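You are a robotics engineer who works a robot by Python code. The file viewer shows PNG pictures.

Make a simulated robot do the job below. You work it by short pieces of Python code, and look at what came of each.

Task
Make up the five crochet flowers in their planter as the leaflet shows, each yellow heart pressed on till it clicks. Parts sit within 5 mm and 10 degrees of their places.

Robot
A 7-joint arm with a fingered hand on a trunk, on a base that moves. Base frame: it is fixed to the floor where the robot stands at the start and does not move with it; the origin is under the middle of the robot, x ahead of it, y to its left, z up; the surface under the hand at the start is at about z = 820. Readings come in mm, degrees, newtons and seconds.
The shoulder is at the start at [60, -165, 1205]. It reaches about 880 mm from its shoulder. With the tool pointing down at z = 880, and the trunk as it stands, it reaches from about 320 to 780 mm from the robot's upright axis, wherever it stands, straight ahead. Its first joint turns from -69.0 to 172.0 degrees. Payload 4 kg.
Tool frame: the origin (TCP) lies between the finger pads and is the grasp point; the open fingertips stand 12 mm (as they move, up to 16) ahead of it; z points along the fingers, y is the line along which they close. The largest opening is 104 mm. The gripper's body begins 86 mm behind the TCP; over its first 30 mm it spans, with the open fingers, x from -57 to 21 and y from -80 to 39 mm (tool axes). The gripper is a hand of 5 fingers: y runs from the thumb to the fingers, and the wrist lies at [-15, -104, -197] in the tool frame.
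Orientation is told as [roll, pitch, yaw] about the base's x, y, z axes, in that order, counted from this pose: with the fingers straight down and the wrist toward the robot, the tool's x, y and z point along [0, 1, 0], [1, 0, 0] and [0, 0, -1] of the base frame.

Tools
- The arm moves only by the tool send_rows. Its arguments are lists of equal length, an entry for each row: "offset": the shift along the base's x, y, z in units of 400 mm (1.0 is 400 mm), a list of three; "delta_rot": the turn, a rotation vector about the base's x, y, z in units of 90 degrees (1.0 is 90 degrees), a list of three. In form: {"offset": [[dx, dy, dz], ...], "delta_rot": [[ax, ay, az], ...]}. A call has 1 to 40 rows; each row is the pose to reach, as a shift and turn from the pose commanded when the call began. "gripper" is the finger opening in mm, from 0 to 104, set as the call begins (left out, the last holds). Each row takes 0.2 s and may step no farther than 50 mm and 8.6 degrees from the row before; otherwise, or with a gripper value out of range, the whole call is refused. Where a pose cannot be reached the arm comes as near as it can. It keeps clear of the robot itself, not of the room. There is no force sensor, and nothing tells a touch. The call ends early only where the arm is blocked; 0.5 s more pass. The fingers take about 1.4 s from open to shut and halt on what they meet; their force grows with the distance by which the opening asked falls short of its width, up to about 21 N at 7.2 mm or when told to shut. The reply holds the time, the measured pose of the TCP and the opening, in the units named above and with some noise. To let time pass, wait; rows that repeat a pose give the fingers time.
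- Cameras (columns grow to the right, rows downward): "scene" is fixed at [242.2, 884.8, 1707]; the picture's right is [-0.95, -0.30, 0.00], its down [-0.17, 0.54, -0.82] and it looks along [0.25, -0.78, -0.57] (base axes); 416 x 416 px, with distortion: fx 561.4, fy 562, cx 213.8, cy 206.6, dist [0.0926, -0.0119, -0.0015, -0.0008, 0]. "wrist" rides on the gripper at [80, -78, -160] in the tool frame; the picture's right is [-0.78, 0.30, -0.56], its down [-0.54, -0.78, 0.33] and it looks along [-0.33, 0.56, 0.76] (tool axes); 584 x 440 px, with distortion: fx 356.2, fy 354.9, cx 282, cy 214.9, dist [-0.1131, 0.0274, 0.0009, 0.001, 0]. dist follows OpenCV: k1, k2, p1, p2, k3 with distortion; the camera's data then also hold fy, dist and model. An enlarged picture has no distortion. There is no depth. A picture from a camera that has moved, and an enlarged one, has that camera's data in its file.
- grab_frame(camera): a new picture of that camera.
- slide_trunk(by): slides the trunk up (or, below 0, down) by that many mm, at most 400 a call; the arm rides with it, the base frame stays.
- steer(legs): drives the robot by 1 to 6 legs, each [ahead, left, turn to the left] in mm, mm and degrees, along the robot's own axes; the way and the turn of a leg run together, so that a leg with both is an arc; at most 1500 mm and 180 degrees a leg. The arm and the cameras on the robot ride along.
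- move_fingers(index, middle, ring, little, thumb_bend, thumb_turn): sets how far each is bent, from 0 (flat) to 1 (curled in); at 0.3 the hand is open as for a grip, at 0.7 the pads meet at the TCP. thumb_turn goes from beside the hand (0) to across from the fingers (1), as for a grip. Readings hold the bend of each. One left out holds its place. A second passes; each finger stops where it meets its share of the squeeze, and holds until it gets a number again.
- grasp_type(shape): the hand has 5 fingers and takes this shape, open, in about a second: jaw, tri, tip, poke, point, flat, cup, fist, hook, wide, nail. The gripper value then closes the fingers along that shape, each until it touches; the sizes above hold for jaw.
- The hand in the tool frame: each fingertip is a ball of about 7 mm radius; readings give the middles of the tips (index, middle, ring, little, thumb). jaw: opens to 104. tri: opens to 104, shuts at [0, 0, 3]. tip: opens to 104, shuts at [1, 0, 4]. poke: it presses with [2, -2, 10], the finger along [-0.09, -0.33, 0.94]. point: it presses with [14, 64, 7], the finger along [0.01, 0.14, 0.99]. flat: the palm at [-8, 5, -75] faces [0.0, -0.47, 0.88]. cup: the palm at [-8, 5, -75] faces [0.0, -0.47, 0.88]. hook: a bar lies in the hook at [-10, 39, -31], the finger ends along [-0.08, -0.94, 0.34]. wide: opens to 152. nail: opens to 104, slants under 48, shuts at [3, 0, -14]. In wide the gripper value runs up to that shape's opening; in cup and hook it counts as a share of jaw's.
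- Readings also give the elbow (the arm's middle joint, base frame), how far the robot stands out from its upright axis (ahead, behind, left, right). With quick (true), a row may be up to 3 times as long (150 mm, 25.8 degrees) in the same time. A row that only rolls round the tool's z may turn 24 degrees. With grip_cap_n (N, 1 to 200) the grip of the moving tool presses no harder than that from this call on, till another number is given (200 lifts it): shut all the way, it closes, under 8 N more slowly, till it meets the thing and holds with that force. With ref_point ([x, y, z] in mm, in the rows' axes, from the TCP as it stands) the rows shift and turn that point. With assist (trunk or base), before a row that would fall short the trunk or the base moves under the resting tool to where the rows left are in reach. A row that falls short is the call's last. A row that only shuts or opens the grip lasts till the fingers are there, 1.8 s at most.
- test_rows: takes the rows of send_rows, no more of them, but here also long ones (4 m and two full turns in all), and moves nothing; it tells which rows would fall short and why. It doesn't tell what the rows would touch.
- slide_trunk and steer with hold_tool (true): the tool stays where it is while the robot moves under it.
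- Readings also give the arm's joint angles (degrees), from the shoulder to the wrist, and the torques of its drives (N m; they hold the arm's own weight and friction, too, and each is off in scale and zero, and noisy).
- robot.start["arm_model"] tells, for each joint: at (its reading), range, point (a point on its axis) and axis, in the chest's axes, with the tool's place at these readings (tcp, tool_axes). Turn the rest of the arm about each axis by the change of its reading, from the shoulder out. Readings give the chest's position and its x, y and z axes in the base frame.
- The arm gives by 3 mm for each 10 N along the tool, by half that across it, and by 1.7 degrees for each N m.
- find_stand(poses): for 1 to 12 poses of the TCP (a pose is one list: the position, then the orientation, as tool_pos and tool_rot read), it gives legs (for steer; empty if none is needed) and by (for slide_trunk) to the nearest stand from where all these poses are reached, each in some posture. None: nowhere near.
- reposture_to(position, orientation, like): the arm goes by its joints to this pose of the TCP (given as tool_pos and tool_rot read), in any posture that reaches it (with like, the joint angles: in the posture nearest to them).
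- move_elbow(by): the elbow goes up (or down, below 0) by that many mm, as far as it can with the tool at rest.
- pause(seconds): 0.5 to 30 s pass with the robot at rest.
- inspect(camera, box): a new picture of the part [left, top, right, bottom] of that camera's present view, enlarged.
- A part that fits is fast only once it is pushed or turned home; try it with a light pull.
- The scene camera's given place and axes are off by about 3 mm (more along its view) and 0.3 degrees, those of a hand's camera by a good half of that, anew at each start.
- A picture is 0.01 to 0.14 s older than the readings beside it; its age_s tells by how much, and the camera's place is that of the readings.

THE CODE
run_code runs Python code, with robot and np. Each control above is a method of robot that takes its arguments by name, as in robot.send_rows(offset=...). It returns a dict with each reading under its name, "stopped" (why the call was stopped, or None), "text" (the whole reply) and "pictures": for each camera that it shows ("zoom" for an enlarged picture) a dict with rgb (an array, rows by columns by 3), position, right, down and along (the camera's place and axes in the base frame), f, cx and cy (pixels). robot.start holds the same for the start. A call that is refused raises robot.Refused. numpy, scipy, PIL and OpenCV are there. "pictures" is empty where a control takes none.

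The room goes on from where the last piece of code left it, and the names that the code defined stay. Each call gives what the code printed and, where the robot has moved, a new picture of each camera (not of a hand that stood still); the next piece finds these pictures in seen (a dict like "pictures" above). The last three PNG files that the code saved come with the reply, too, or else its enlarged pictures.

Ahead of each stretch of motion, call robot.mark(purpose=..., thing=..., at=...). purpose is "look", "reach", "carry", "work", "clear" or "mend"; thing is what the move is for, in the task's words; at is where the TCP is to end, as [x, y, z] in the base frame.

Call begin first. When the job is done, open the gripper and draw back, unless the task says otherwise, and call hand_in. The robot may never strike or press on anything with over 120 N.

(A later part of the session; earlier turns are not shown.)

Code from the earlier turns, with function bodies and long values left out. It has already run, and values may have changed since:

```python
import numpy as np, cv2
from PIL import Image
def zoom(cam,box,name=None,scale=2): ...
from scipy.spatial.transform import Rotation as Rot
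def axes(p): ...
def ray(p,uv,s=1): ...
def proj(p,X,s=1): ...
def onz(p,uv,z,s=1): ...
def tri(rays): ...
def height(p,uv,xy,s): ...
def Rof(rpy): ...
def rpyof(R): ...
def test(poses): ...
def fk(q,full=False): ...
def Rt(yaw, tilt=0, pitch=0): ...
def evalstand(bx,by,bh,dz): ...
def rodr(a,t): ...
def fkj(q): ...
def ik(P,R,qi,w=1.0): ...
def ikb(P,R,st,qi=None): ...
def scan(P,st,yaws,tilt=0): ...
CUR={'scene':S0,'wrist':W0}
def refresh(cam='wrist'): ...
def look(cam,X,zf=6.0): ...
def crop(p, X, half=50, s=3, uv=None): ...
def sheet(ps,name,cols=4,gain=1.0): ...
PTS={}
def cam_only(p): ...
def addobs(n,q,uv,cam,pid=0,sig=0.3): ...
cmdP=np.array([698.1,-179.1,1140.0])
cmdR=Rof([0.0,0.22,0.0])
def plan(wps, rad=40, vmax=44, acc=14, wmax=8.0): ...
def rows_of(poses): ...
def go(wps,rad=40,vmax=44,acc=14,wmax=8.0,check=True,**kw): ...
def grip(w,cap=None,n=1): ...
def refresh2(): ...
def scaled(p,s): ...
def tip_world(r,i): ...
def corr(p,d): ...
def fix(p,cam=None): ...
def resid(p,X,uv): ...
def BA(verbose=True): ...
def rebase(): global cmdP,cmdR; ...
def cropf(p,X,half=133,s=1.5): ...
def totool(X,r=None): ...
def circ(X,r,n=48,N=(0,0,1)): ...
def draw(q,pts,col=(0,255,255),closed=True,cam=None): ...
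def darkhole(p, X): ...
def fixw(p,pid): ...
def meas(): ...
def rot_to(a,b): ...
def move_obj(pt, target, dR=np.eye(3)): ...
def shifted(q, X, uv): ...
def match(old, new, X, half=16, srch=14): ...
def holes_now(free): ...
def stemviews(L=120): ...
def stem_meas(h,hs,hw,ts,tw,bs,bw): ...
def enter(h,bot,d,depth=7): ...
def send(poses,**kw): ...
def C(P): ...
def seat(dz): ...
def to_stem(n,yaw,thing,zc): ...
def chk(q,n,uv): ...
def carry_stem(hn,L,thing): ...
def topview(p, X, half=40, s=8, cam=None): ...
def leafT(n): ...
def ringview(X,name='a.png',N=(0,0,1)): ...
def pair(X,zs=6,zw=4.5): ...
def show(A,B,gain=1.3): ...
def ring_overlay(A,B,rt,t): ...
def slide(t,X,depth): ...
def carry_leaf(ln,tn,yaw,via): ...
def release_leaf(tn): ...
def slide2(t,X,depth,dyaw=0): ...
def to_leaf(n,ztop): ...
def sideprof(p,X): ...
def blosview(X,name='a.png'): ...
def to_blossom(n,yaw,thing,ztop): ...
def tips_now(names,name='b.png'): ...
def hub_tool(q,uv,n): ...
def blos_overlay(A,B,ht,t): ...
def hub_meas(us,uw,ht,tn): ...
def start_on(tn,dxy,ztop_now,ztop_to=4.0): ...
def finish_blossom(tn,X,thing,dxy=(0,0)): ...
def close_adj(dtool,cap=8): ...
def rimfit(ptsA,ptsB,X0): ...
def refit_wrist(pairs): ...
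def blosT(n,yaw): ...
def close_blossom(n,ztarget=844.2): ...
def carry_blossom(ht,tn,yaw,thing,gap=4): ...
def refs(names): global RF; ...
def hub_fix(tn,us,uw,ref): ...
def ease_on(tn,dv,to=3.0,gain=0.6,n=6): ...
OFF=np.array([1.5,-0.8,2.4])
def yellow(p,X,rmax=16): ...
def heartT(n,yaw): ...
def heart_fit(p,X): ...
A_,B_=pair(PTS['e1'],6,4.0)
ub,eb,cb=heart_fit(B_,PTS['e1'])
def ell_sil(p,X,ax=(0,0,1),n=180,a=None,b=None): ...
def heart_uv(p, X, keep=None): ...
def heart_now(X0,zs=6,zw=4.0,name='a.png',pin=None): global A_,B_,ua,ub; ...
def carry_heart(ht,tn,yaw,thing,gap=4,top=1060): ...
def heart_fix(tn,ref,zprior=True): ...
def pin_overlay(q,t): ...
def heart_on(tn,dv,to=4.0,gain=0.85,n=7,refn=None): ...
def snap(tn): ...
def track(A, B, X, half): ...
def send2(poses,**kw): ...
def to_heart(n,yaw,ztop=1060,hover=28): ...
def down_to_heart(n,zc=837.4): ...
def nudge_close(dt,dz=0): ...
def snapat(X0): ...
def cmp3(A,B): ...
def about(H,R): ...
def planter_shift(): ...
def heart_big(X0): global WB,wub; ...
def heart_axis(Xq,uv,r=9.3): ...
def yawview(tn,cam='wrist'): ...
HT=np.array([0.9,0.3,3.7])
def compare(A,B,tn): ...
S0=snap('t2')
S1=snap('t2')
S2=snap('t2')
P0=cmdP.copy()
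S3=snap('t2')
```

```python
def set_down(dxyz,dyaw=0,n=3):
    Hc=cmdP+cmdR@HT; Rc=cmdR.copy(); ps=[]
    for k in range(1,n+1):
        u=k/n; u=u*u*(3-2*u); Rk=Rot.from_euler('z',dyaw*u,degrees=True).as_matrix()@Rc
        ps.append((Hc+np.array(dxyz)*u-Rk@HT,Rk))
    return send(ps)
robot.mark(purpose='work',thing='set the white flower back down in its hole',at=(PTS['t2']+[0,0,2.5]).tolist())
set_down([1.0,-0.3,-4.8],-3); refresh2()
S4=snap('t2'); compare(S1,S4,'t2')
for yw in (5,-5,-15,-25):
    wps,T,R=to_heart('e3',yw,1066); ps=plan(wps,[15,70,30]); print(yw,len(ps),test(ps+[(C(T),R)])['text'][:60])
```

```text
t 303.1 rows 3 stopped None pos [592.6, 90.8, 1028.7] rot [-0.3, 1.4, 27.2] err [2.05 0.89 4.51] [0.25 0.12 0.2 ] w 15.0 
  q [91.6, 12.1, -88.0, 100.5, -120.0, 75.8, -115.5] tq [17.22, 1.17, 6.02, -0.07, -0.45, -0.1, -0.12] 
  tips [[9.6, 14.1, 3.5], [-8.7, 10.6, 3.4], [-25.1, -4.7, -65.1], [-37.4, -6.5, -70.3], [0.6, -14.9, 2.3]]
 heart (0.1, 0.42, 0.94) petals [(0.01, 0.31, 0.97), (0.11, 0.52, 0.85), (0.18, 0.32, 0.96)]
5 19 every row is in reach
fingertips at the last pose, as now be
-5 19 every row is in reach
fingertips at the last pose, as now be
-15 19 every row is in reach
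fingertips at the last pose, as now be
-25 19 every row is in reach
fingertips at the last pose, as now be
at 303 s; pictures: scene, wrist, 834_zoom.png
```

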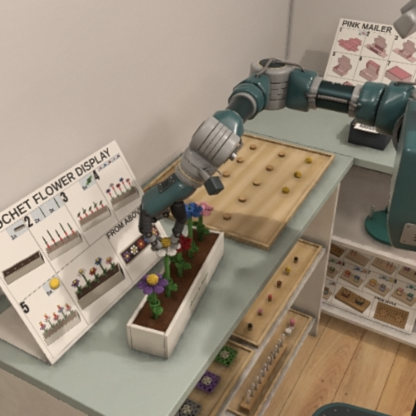

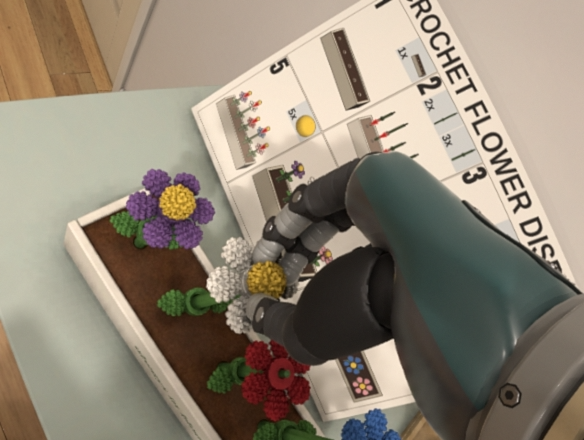

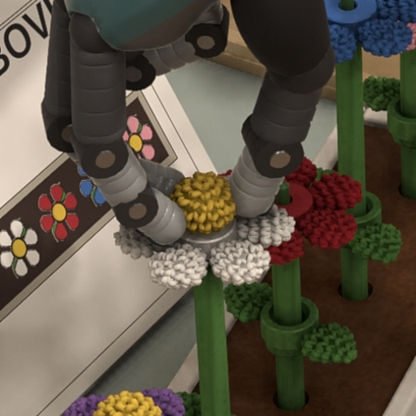

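```python
robot.mark(purpose='clear',thing='white flower with its heart',at=[592,91,1068])
grip(37,7)
yaw=-10; wps,T,R=to_heart('e3',yaw,1064)
robot.mark(purpose='reach',thing='third yellow heart',at=T.tolist())
go(wps,[12,70,30]); refresh2()
X=heart_now(PTS['e3'],6,4.5); print('tool by wrist',totool(onz(B_,ub,835.55)))
def overview(name='b.png'):
    z=look('scene',[590,25,952],3.1); q=scaled(z,2.6); q['cam']='scene'
    for n in ['t1','t2','t3','t4','t5']: draw(q,PTS[n])
    Image.fromarray(q['rgb']).save(name)
overview()
```

```text
t 304.6 rows 1 stopped None pos [592.2, 89.0, 1026.4] rot [-0.4, 1.6, 27.2] err [ 1.65 -0.91  2.21] [0.07 0.25 0.2 ] w 41.8 
  q [91.6, 12.1, -88.1, 100.4, -120.0, 75.8, -115.5] tq [18.59, 0.86, 7.19, -0.09, -0.6, -0.24, -0.06] 
  tips [[9.2, 32.0, 4.3], [-9.6, 25.7, 4.1], [-25.0, -7.1, -56.5], [-35.9, -8.4, -61.1], [-0.1, -26.7, 3.0]]
t 309.4 rows 19 stopped None pos [452.5, -453.0, 867.1] rot [0.0, 0.2, -9.9] err [3.51 2.31 1.5 ] [0.03 0.2  0.1 ] w 36.4 
  q [72.9, 101.8, -104.2, 128.0, -144.2, 40.1, -116.7] tq [4.68, 4.13, 5.58, 1.43, -0.4, -0.28, -0.04] 
  tips [[9.2, 24.3, 4.8], [-9.0, 25.1, 4.5], [-25.2, -8.1, -55.3], [-35.9, -8.4, -61.1], [0.5, -26.0, 3.8]]
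inl 0.99 -0.11 0.92 0.21 X [ 450.81 -457.86  834.4 ] [0.62, 0.62] tool [-5.08 -0.72 32.7 ] 
tool by wrist [-4.57 -1.83 31.56]
at 309 s; pictures: scene, wrist, a.png, b.png
```

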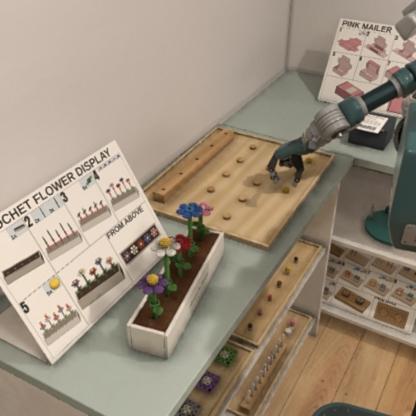

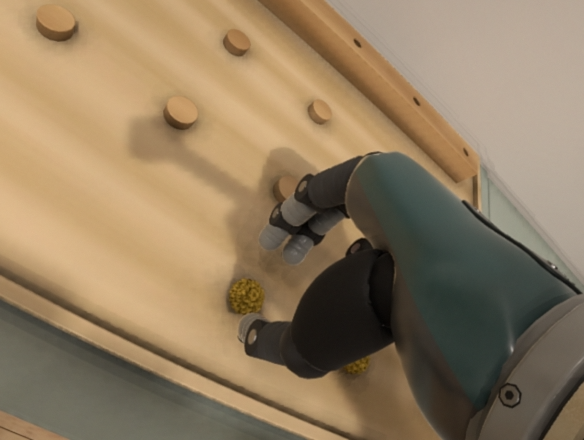

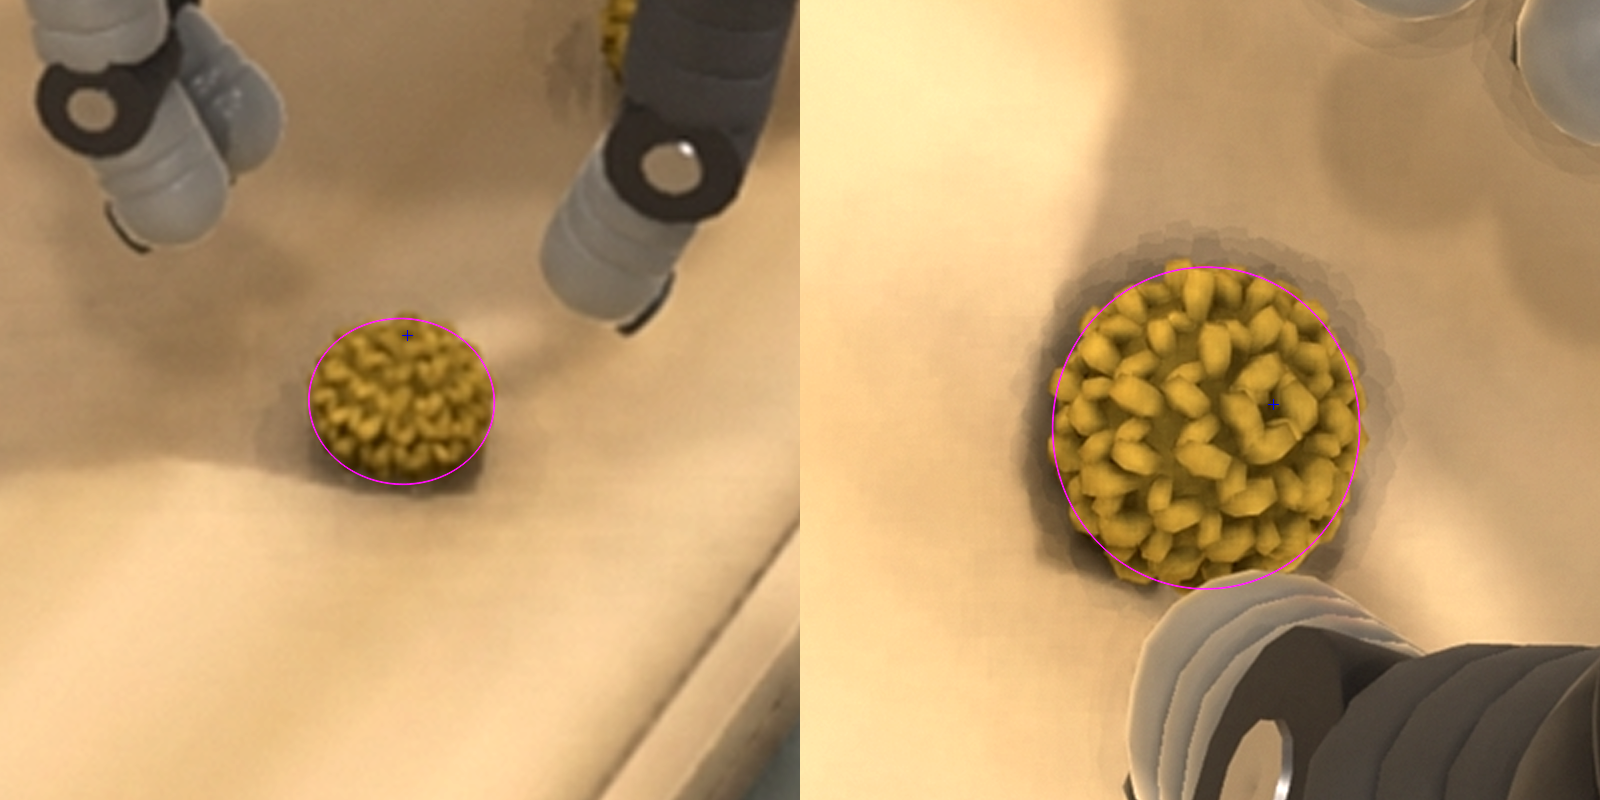

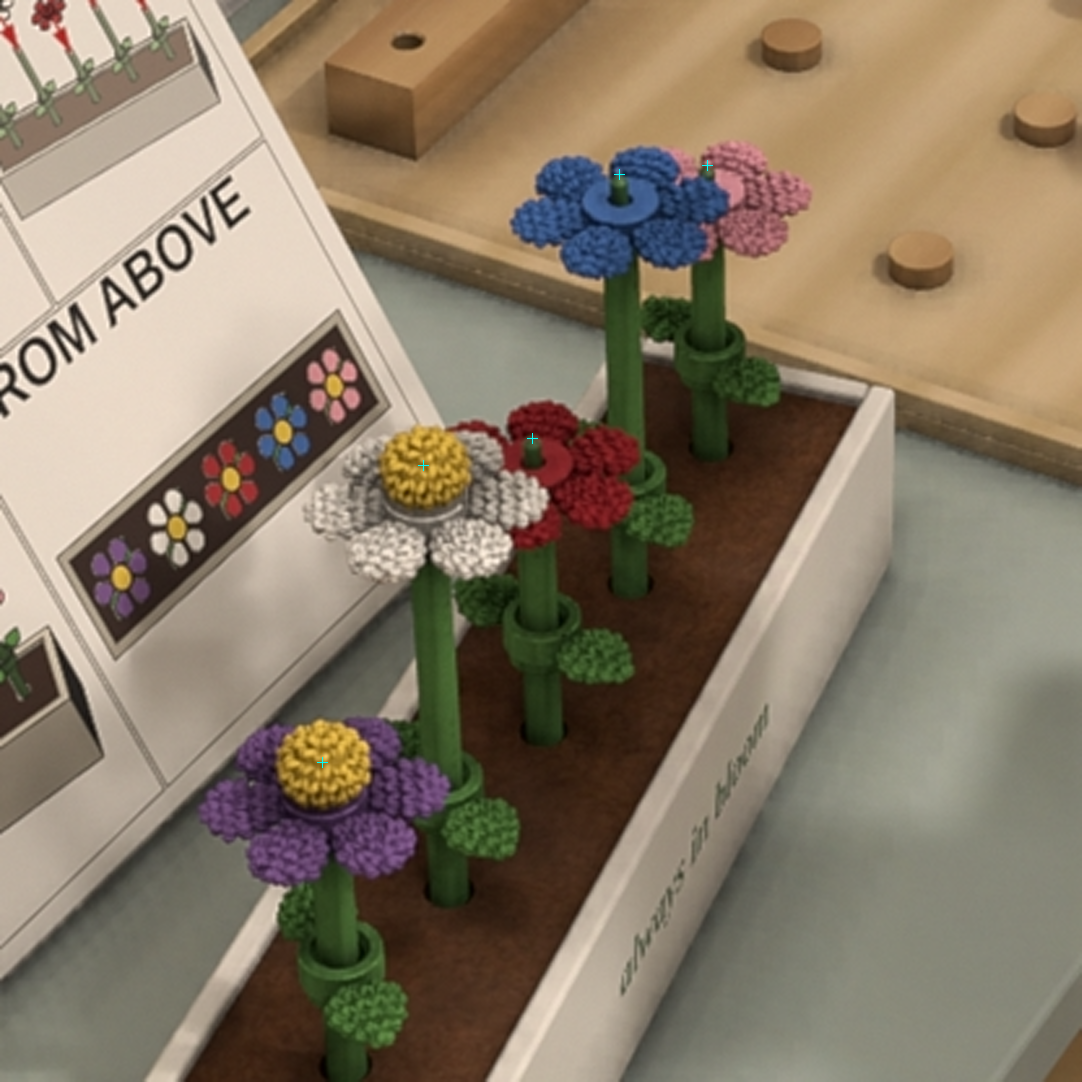

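```python
def down_to_heart(n,zc=837.2,g=0.75):
    Xb=onz(B_,ub,835.55); P,Rm=meas(); tl=totool(Xb)
    d=Rm@np.array([tl[0]-0.2,tl[1]+1.2,0]); tgt=cmdP+[d[0]*g,d[1]*g,0]; tgt[2]=zc
    go([(tgt,cmdR)],vmax=12,acc=5); refresh2()
    X=heart_now(PTS[n],6,4.0); print('tool by wrist',totool(onz(B_,ub,835.55)))
down_to_heart('e3')
```

```text
t 311.0 rows 5 stopped None pos [449.7, -459.7, 839.9] rot [0.0, 0.2, -9.9] err [ 1.79 -0.94  2.7 ] [0.03 0.2  0.1 ] w 36.7 
  q [71.4, 99.9, -107.9, 125.1, -150.9, 36.5, -111.4] tq [3.83, 4.66, 5.19, 1.39, -0.35, -0.29, -0.1] 
  tips [[8.2, 25.0, 4.2], [-9.0, 25.1, 4.5], [-25.2, -8.1, -55.3], [-35.9, -8.4, -61.1], [0.5, -26.0, 3.8]]
inl 0.97 0.0 0.78 0.29 X [ 451.17 -458.78  833.9 ] [0.4, 0.4] tool [1.16 1.31 6.  ] 
tool by wrist [1.97 0.1  4.35]
at 311 s; pictures: scene, wrist, a.png
```

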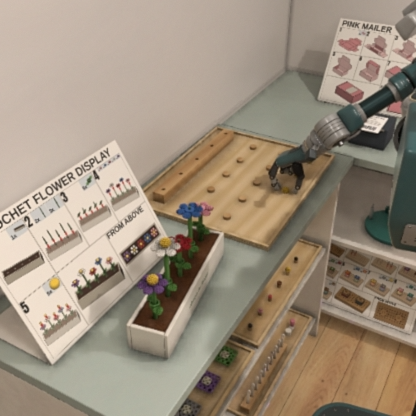

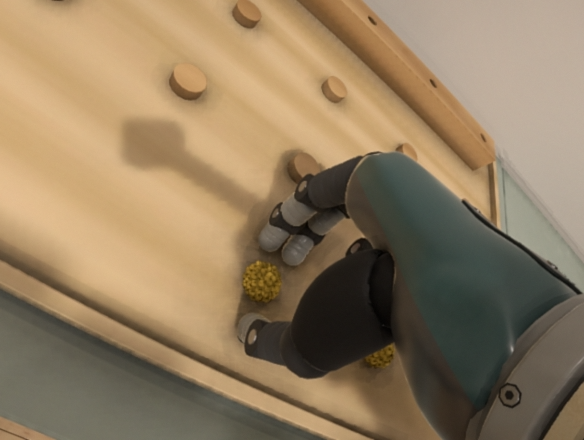

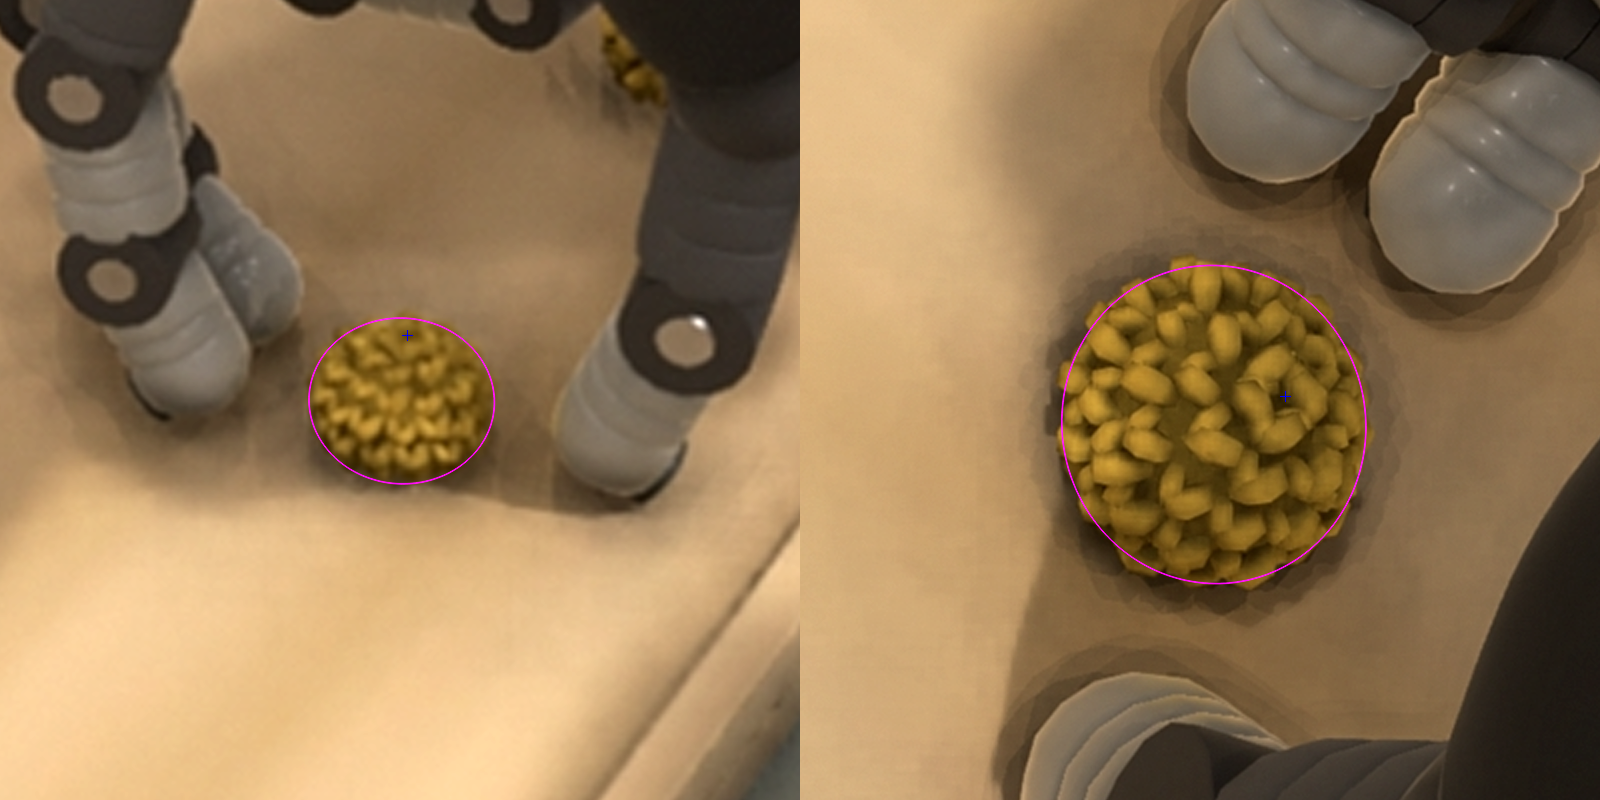

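```python
X=nudge_close((0.9,0.7),-0.3)
```

```text
t 311.6 rows 2 stopped None pos [448.9, -459.0, 838.8] rot [0.0, 0.2, -9.9] err [ 0.14 -1.01  1.9 ] [0.03 0.2  0.1 ] w 36.9 
  q [71.4, 99.9, -108.0, 125.2, -151.0, 36.7, -111.2] tq [4.39, 4.09, 4.91, 2.24, -0.39, -0.27, -0.01] 
  tips [[8.6, 25.5, 4.5], [-9.0, 25.1, 4.5], [-25.2, -8.1, -55.3], [-35.9, -8.4, -61.1], [0.5, -26.0, 3.8]]
t 312.3 rows 1 stopped None pos [449.8, -458.0, 840.3] rot [0.0, 0.3, -9.9] err [ 1.04 -0.01  3.4 ] [0.05 0.3  0.1 ] w 22.2 
  q [71.4, 99.9, -107.9, 125.3, -150.7, 36.8, -111.4] tq [3.22, 4.78, 5.56, 1.11, -0.42, -0.16, -0.13] 
  tips [[8.3, 18.5, 4.3], [-9.3, 16.8, 4.5], [-25.2, -8.1, -55.3], [-35.9, -8.4, -61.1], [-0.3, -20.3, 2.5]]
inl 0.8 -0.02 0.57 0.22 X [ 449.55 -457.84  834.62] [0.37, 0.37] tool [ 0.11 -0.25  5.68]
at 313 s; pictures: scene, wrist, a.png
```

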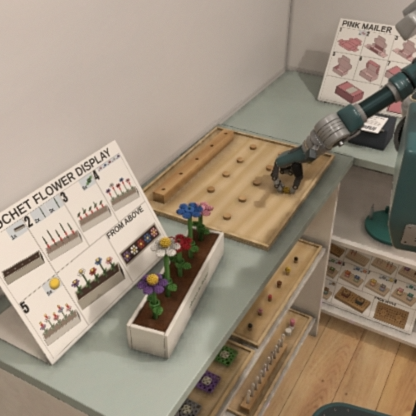

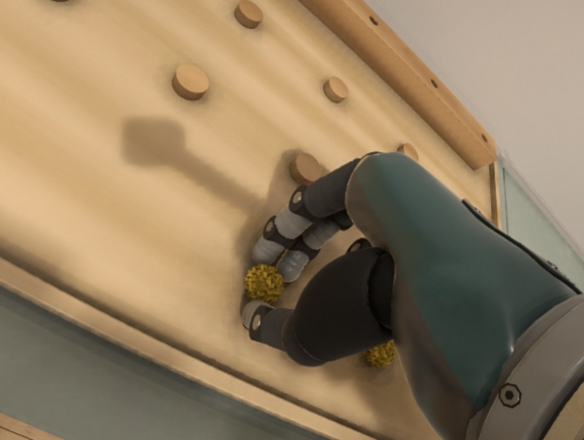

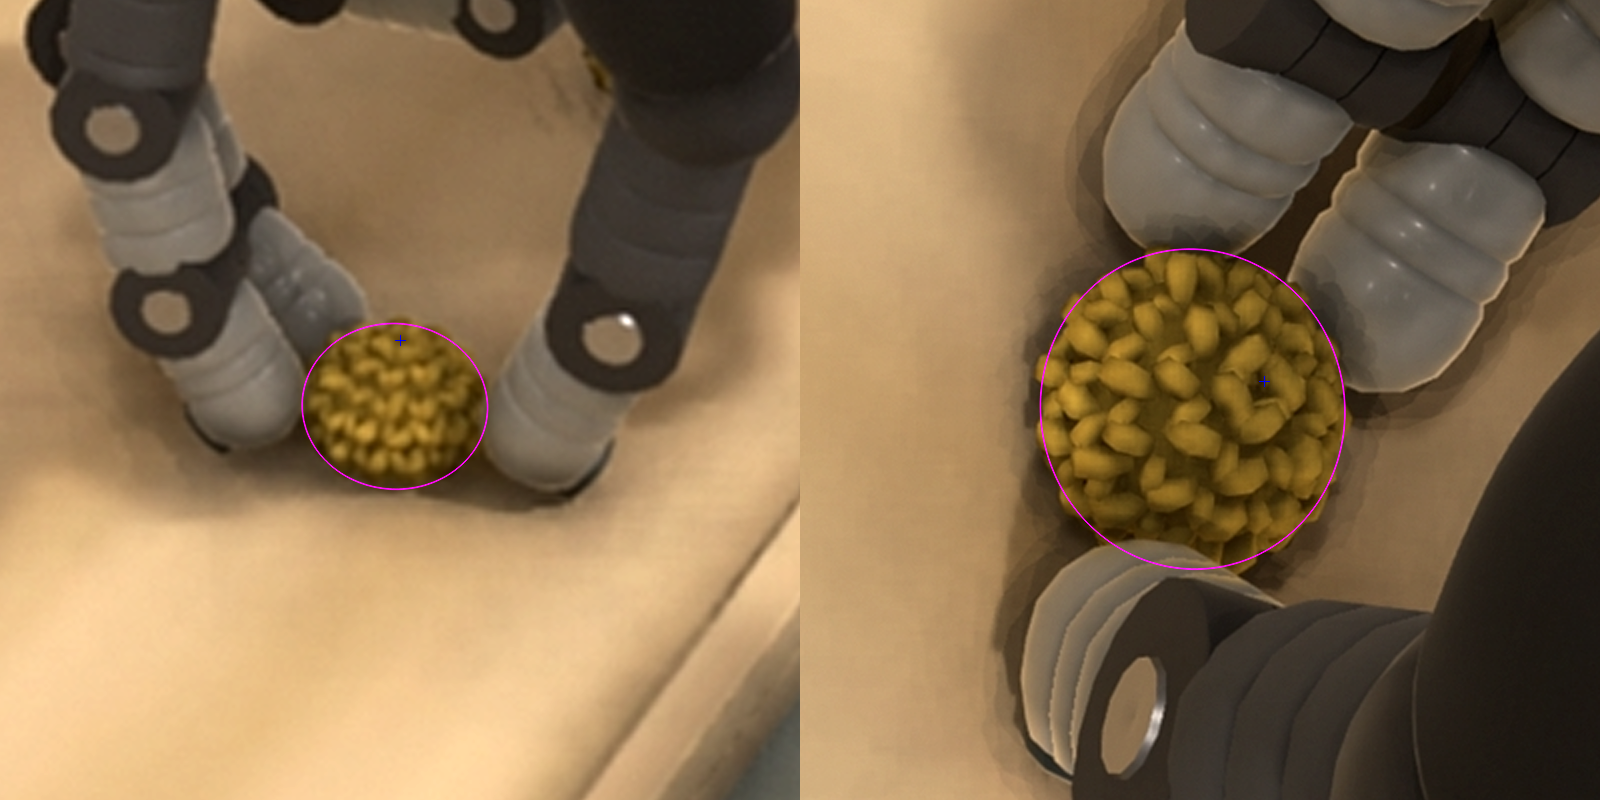

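```python
LAST=robot.pause(seconds=0.6); print(LAST['width'],LAST['fingertips'],LAST['tool_pos'])
r=robot.grab_frame(camera='scene'); CUR['scene']=r['pictures']['scene']; refresh2()
P,Rm=meas(); X=heart_now(P+Rm@np.array([0.4,-0.6,4.5]))
def carry_short(ht,tn,yaw,gap=4.5,top=1062):
    t=PTS[tn]; R=Rt(yaw); T=t+[0,0,9+gap]-R@ht; y0=rpyof(cmdR)[2]; off=np.array([-13,0,0])
    wps=[(cmdP+[0,0,45],cmdR),([T[0]-35,-215,top-6],Rt(y0*0.3+yaw*0.7)),(C([T[0],T[1],top+2])+off,R),(C(T)+off+[0,0,14],R,20),(C(T),R,8)]
    return wps,T
HT=np.array([0.5,-0.5,4.6])
wps,T=carry_short(HT,'t3',30)
ps=plan(wps,[25,70,12,7],acc=12); print(len(ps),test(ps)['text'][:30])
for P,R in ps: print(np.round(P+OFF+R@HT),end=' ')
```

```text
12.5 [[9.0, 13.0, 4.2], [-9.8, 11.9, 4.3], [-25.4, -6.9, -57.5], [-36.1, -7.6, -64.5], [-0.1, -17.2, 3.1]] [450.1, -458.2, 840.4]
inl 0.63 -0.01 0.77 0.17 X [ 449.72 -457.47  834.93] [0.33, 0.33] tool [ 0.66 -0.48  5.47] 
20 every row is in reach
fingerti
[ 450. -458.  845.] [ 450. -457.  866.] [ 458. -440.  893.] [ 472. -408.  916.] [ 487. -374.  940.] [ 501. -341.  964.] [ 516. -308.  988.] [ 530. -275. 1011.] [ 544. -240. 1033.] [ 554. -200. 1048.] [ 561. -158. 1055.] [ 565. -115. 1056.] [ 569.  -71. 1057.] [ 572.  -28. 1058.] [ 575.    9. 1059.] [ 577.   25. 1047.] [ 577.   25. 1027.] [ 580.   25. 1011.] [ 585.   25. 1005.] [ 590.   25. 1000.]
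at 313 s; pictures: scene, wrist, a.png
```

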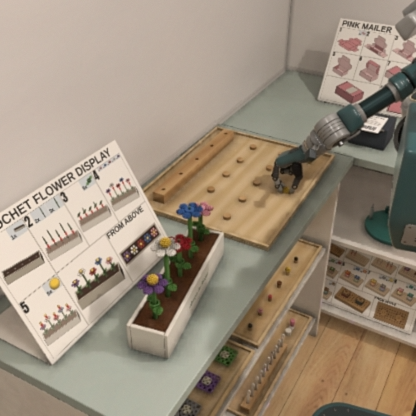

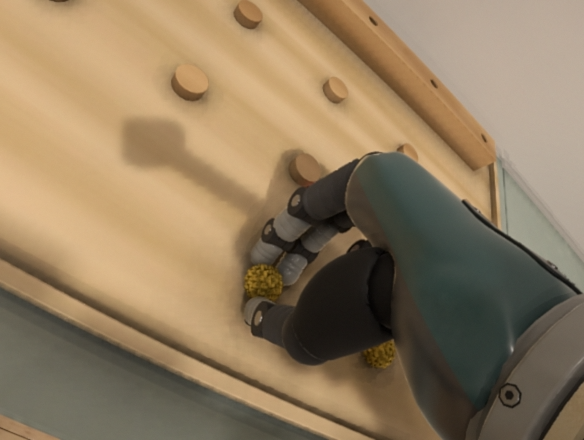

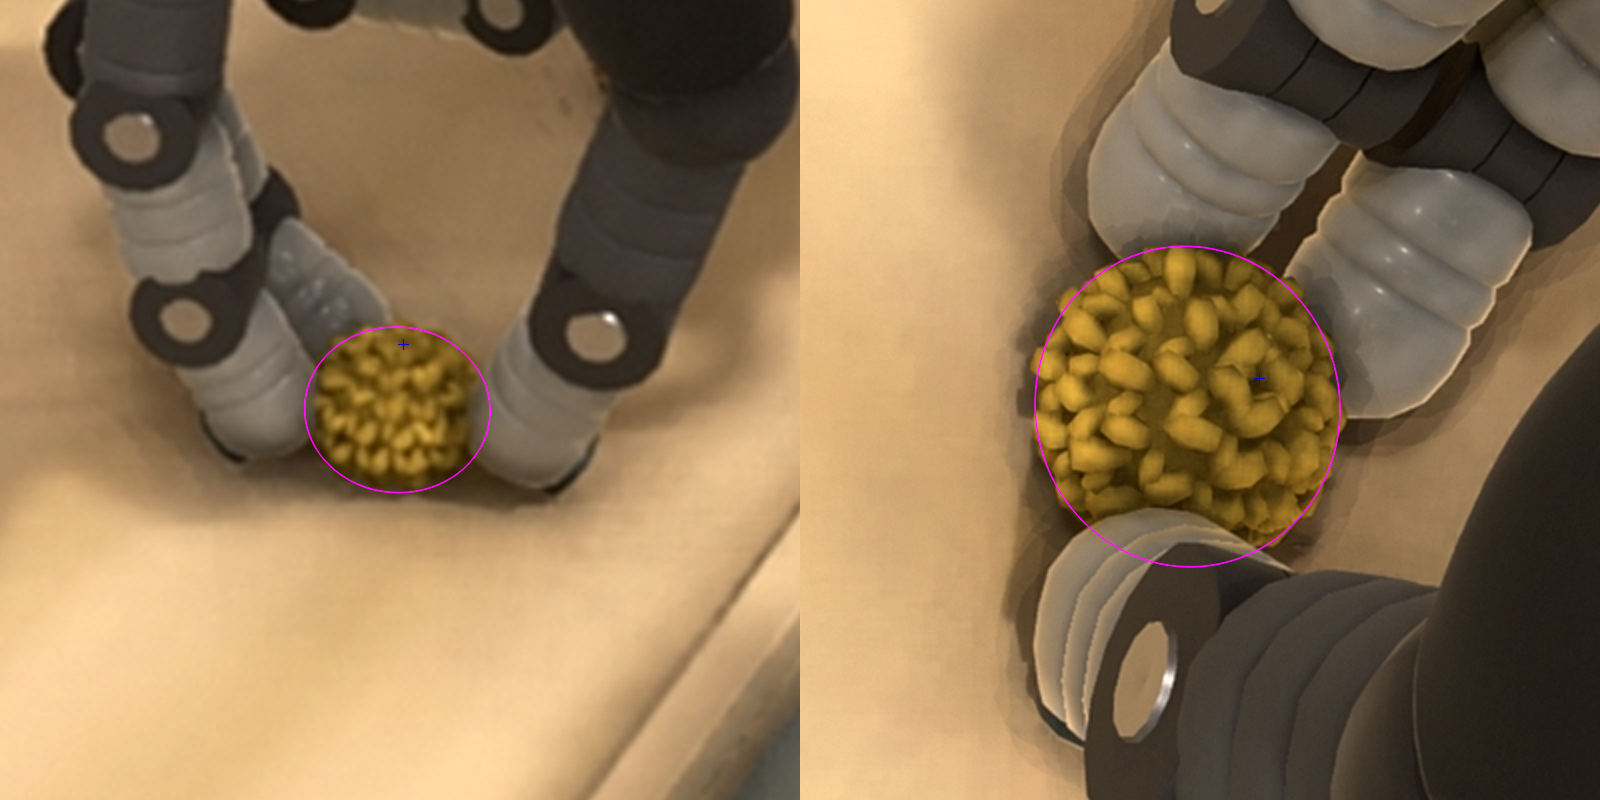

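```python
wps,T=carry_short(HT,'t3',37)
robot.mark(purpose='carry',thing='third yellow heart to the red flower',at=(T-[0,0,13.5]).tolist())
go(wps,rad=[25,70,12,7],acc=12); refresh2()
P,Rm=meas(); X=heart_now(P+Rm@HT,6,3.3,pin='t3')
refs(['t3','t4'])
```

```text
t 317.6 rows 20 stopped None pos [591.1, 26.4, 1004.6] rot [0.1, 0.0, 37.3] err [2.08 0.24 2.34] [0.08 0.06 0.3 ] w 10.5 
  q [89.0, 25.3, -89.1, 108.8, -119.2, 66.1, -127.8] tq [18.75, 1.02, 7.31, 0.35, -0.73, -0.45, 0.01] 
  tips [[9.0, 13.0, 4.2], [-8.9, 11.3, 4.1], [-24.6, -5.2, -63.9], [-36.1, -6.4, -69.1], [-0.3, -17.2, 4.3]]
inl 0.76 -0.12 0.8 0.15 X [589.66  27.54 998.65] [0.19, 0.19] tool [ 1.77 -0.46  5.95] ('heart-pin', array([-0.17,  2.08, 12.09]))
['t3', 't4']
at 318 s; pictures: scene, wrist, a.png, b.png
```

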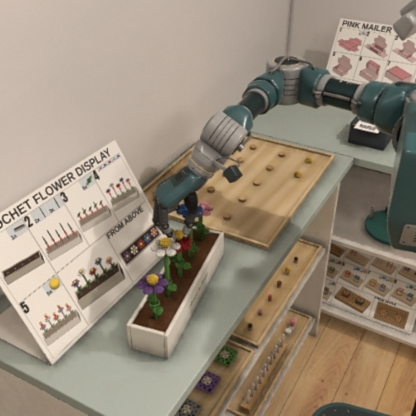

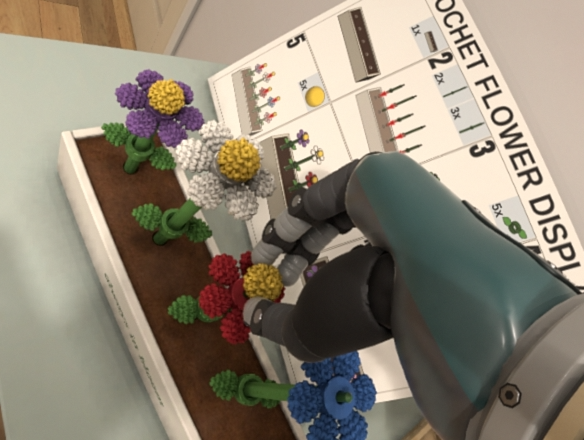

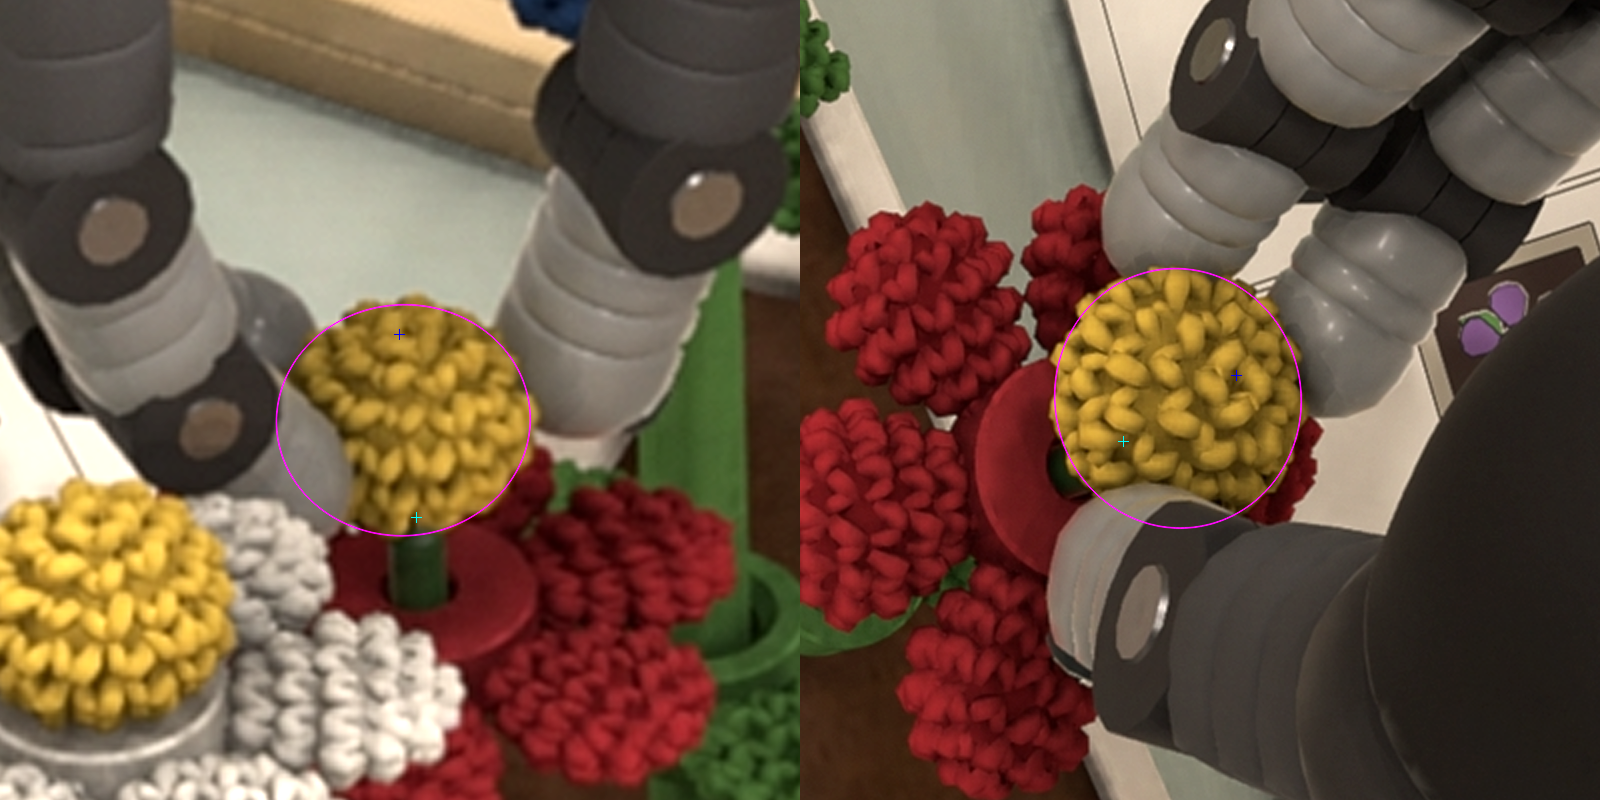

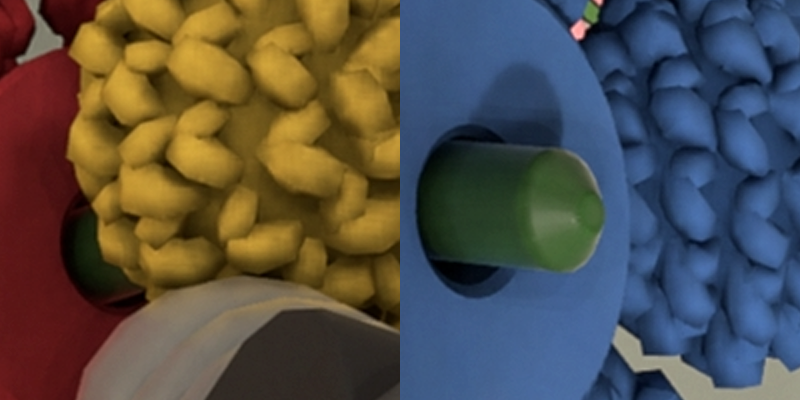

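```python
HT=np.array([1.0,-0.4,5.3])
dv,B2=heart_fix('t3',{'t4':(190,213)})
A=dict(A_); A['rgb']=A['rgb'].copy(); B2['rgb']=B2['rgb'].copy()
pin_overlay(A,PTS['t3']); pin_overlay(B2,PTS['t3']); show(A,B2,1.5)
```

```text
refit [ 0.31 -0.31  0.1   0.04  0.03 -0.03] [-0.01  0.01]
heart-tip [-0.05  2.36 12.51] [0.1, 0.1] tool [ 1.92 -0.2   5.53]
at the read height 12.744711014742052 scene [-0.27  2.72 12.74] wrist [-0.08  2.36 12.74]
at 318 s; pictures: a.png
```

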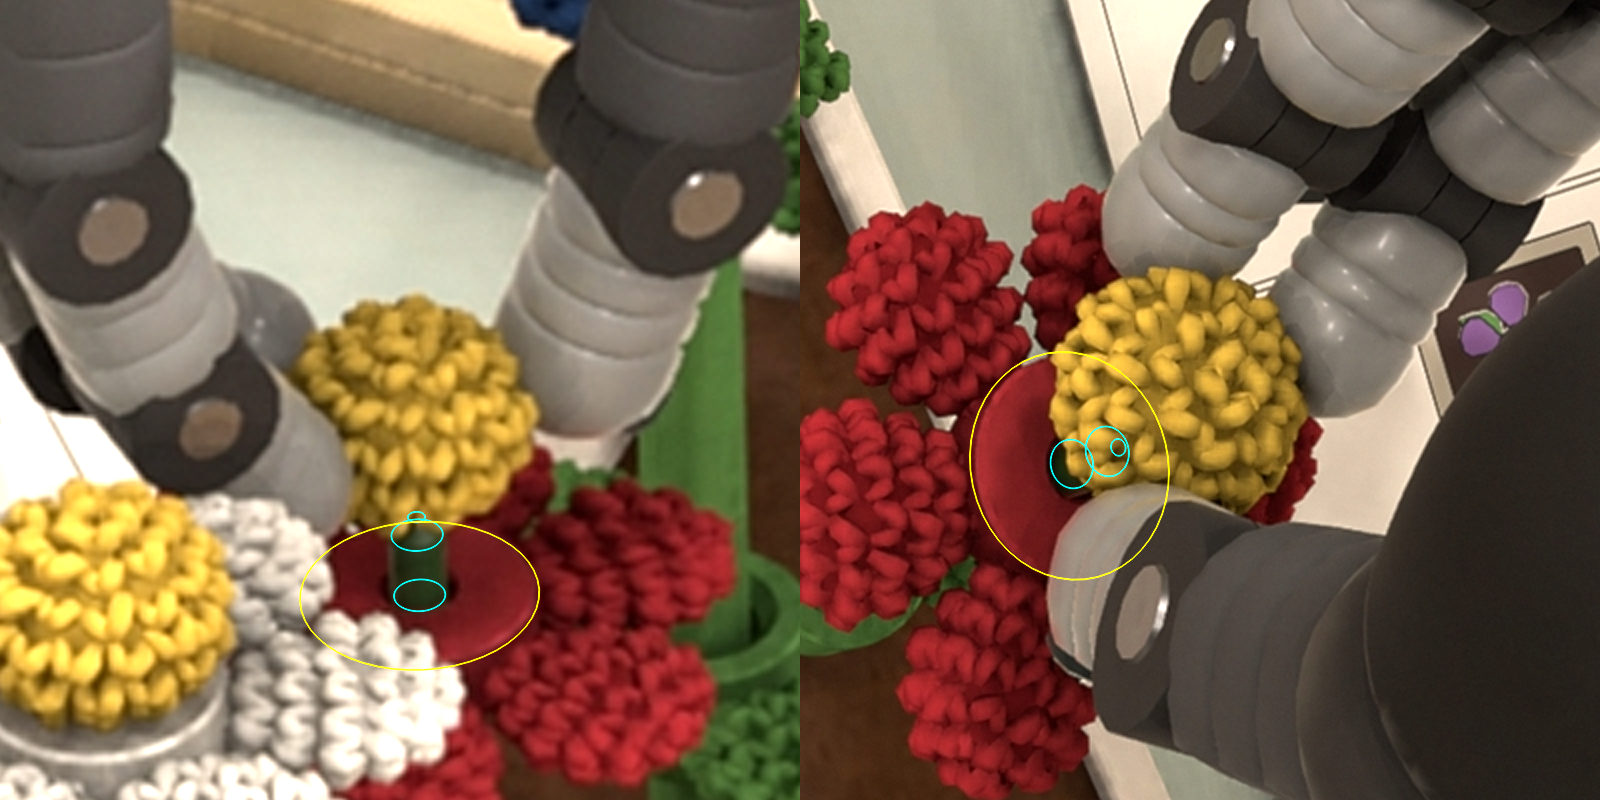

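```python
X=heart_on('t3',[-0.1,2.45,12.6],4.0,gain=0.8,n=8); refs(['t4'])
```

```text
t 319.9 rows 8 stopped None pos [592.3, 23.3, 996.1] rot [0.1, -0.1, 37.3] err [ 3.2  -0.9   2.44] [ 0.14 -0.02  0.3 ] w 12.5 
  q [88.2, 25.8, -89.6, 108.8, -120.2, 65.3, -127.9] tq [17.67, 0.95, 7.09, 0.78, -0.69, -0.56, -0.01] 
  tips [[9.0, 13.0, 4.2], [-8.9, 11.3, 4.1], [-24.6, -5.2, -63.9], [-36.1, -6.4, -69.1], [-0.8, -16.9, 3.4]]
inl 0.78 -0.11 0.83 0.08 X [590.31  25.37 991.28] [0.74, 0.74] tool [ 2.85 -0.34  4.82] ('heart-pin', array([ 0.48, -0.08,  4.72]))
['t4']
at 320 s; pictures: scene, wrist, a.png, b.png
```

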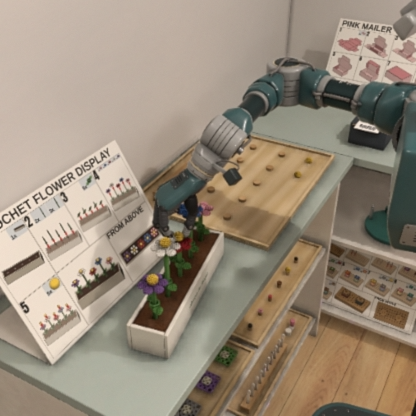

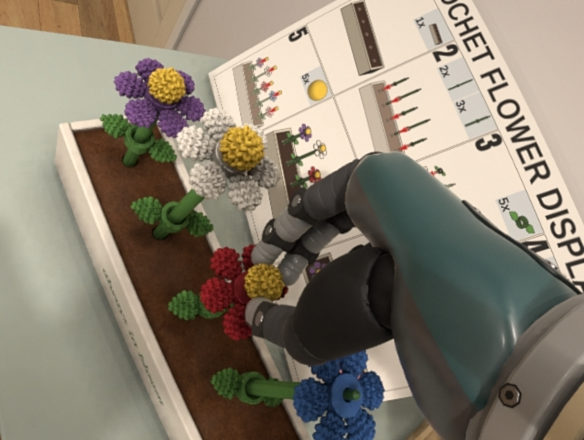

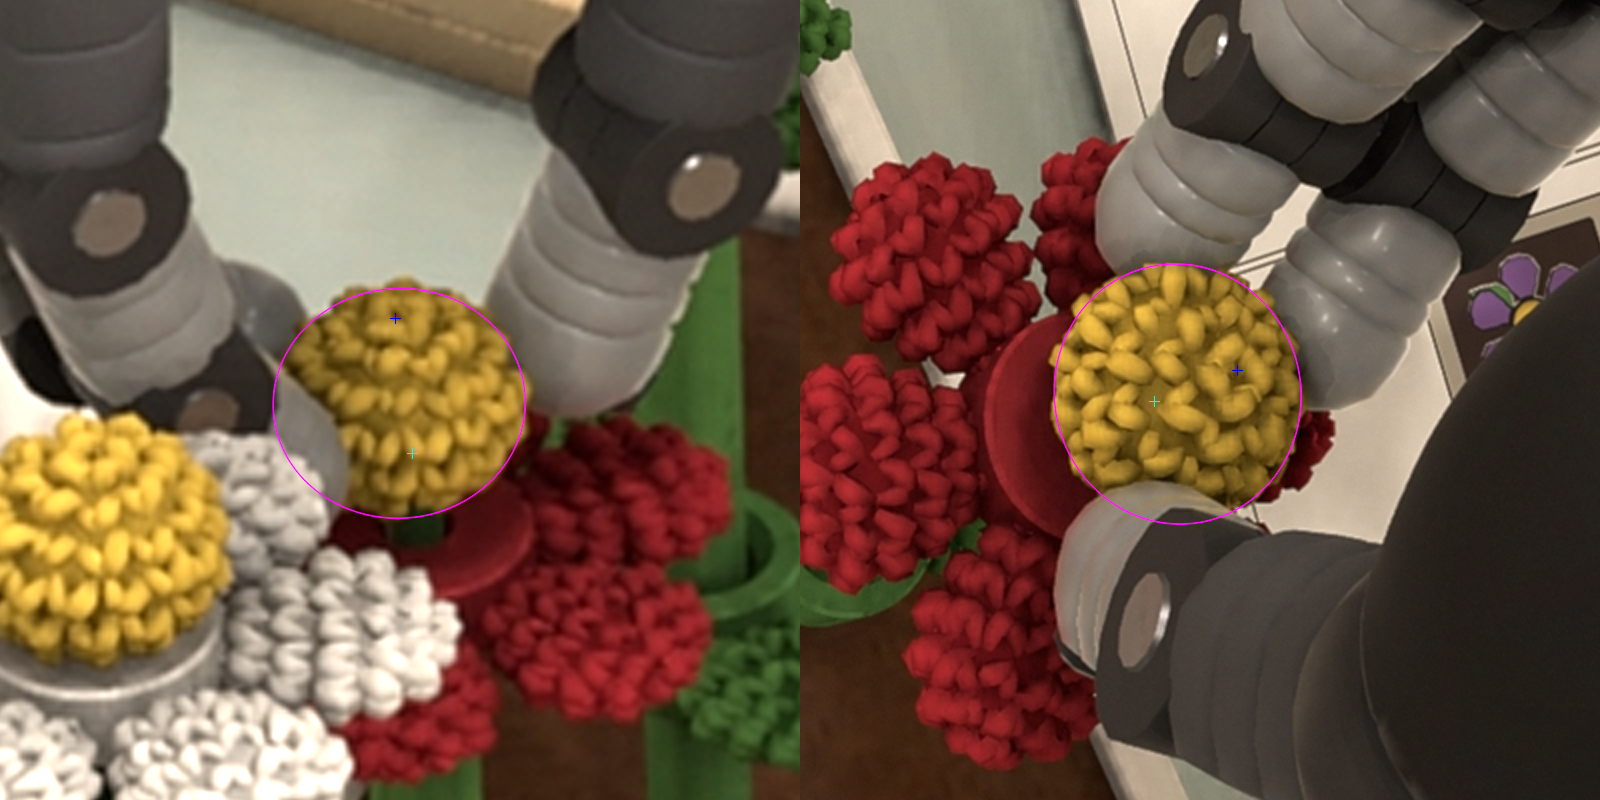

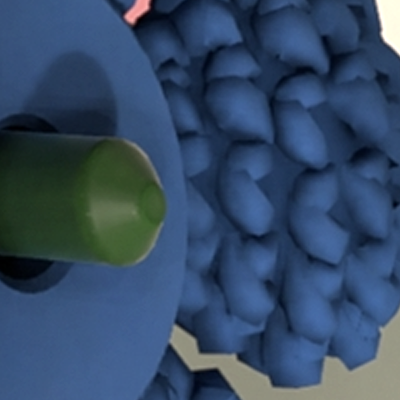

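```python
dv,B2=heart_fix('t3',{'t4':(151,205)})
robot.mark(purpose='work',thing='press the third yellow heart onto the red flower',at=(PTS['t3']+[0,0,3]).tolist())
def compare(A,B,tn):
    t=PTS[tn]; h=track(A,B,t+[0,0,0.5],4.5)
    offs={'t3':([-21,0,-12],[-17,12,-12],[-17,-12,-12]),'t5':([-21,0,-12],[-17,12,-12],[-17,-12,-12])}.get(tn,([-10.5,17,-12],[10,17,-12],[-21,0,-12]))
    print(' heart',h,'petals',[track(A,B,t+o,4) for o in offs])
Sa=snap('t3'); P0=cmdP.copy(); d=np.r_[-0.6*dv[:2],-(dv[2]+0.5+3.5)]
send([(P0+d*u,cmdR) for u in (0.1,0.3,0.55,0.8,1.0)],gripper=0,grip_cap_n=14); refresh2()
S1=snap('t3'); compare(Sa,S1,'t3')
X=heart_now(PTS['t3']+[0,0,-1],6,3.3,pin='t3')
```

```text
refit [ 1.45 -0.22 -0.21  0.01  0.17 -0.09] [-0.03  0.01]
heart-tip [ 1.54 -0.75  4.83] [0.28, 0.28] tool [1.68 0.1  4.71]
at the read height 4.244020953084714 scene [ 1.53 -1.24  4.24] wrist [ 2.26 -0.85  4.24]
t 321.4 rows 5 stopped None pos [589.4, 24.4, 989.4] rot [0.2, -0.2, 37.1] err [ 1.22 -0.24  4.58] [ 0.28 -0.04  0.1 ] w 10.8 
  q [87.4, 25.9, -90.1, 109.2, -121.4, 64.9, -127.3] tq [15.87, 0.02, 5.59, 0.36, -0.33, -0.25, -0.03] 
  tips [[9.0, 13.0, 4.2], [-8.0, 9.9, 3.2], [-25.3, -4.0, -66.3], [-36.7, -5.7, -70.1], [-0.1, -16.5, 2.8]]
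 heart (2.2, -7.52, 0.85) petals [(1.38, -1.01, 0.91), (1.28, -0.78, 0.93), (1.39, -1.12, 0.85)]
inl 0.67 -0.17 0.81 0.12 X [587.88  26.33 986.77] [0.14, 0.14] tool [ 2.44 -0.06  2.64] ('heart-pin', array([-1.94,  0.87,  0.21]))
at 321 s; pictures: scene, wrist, a.png
```

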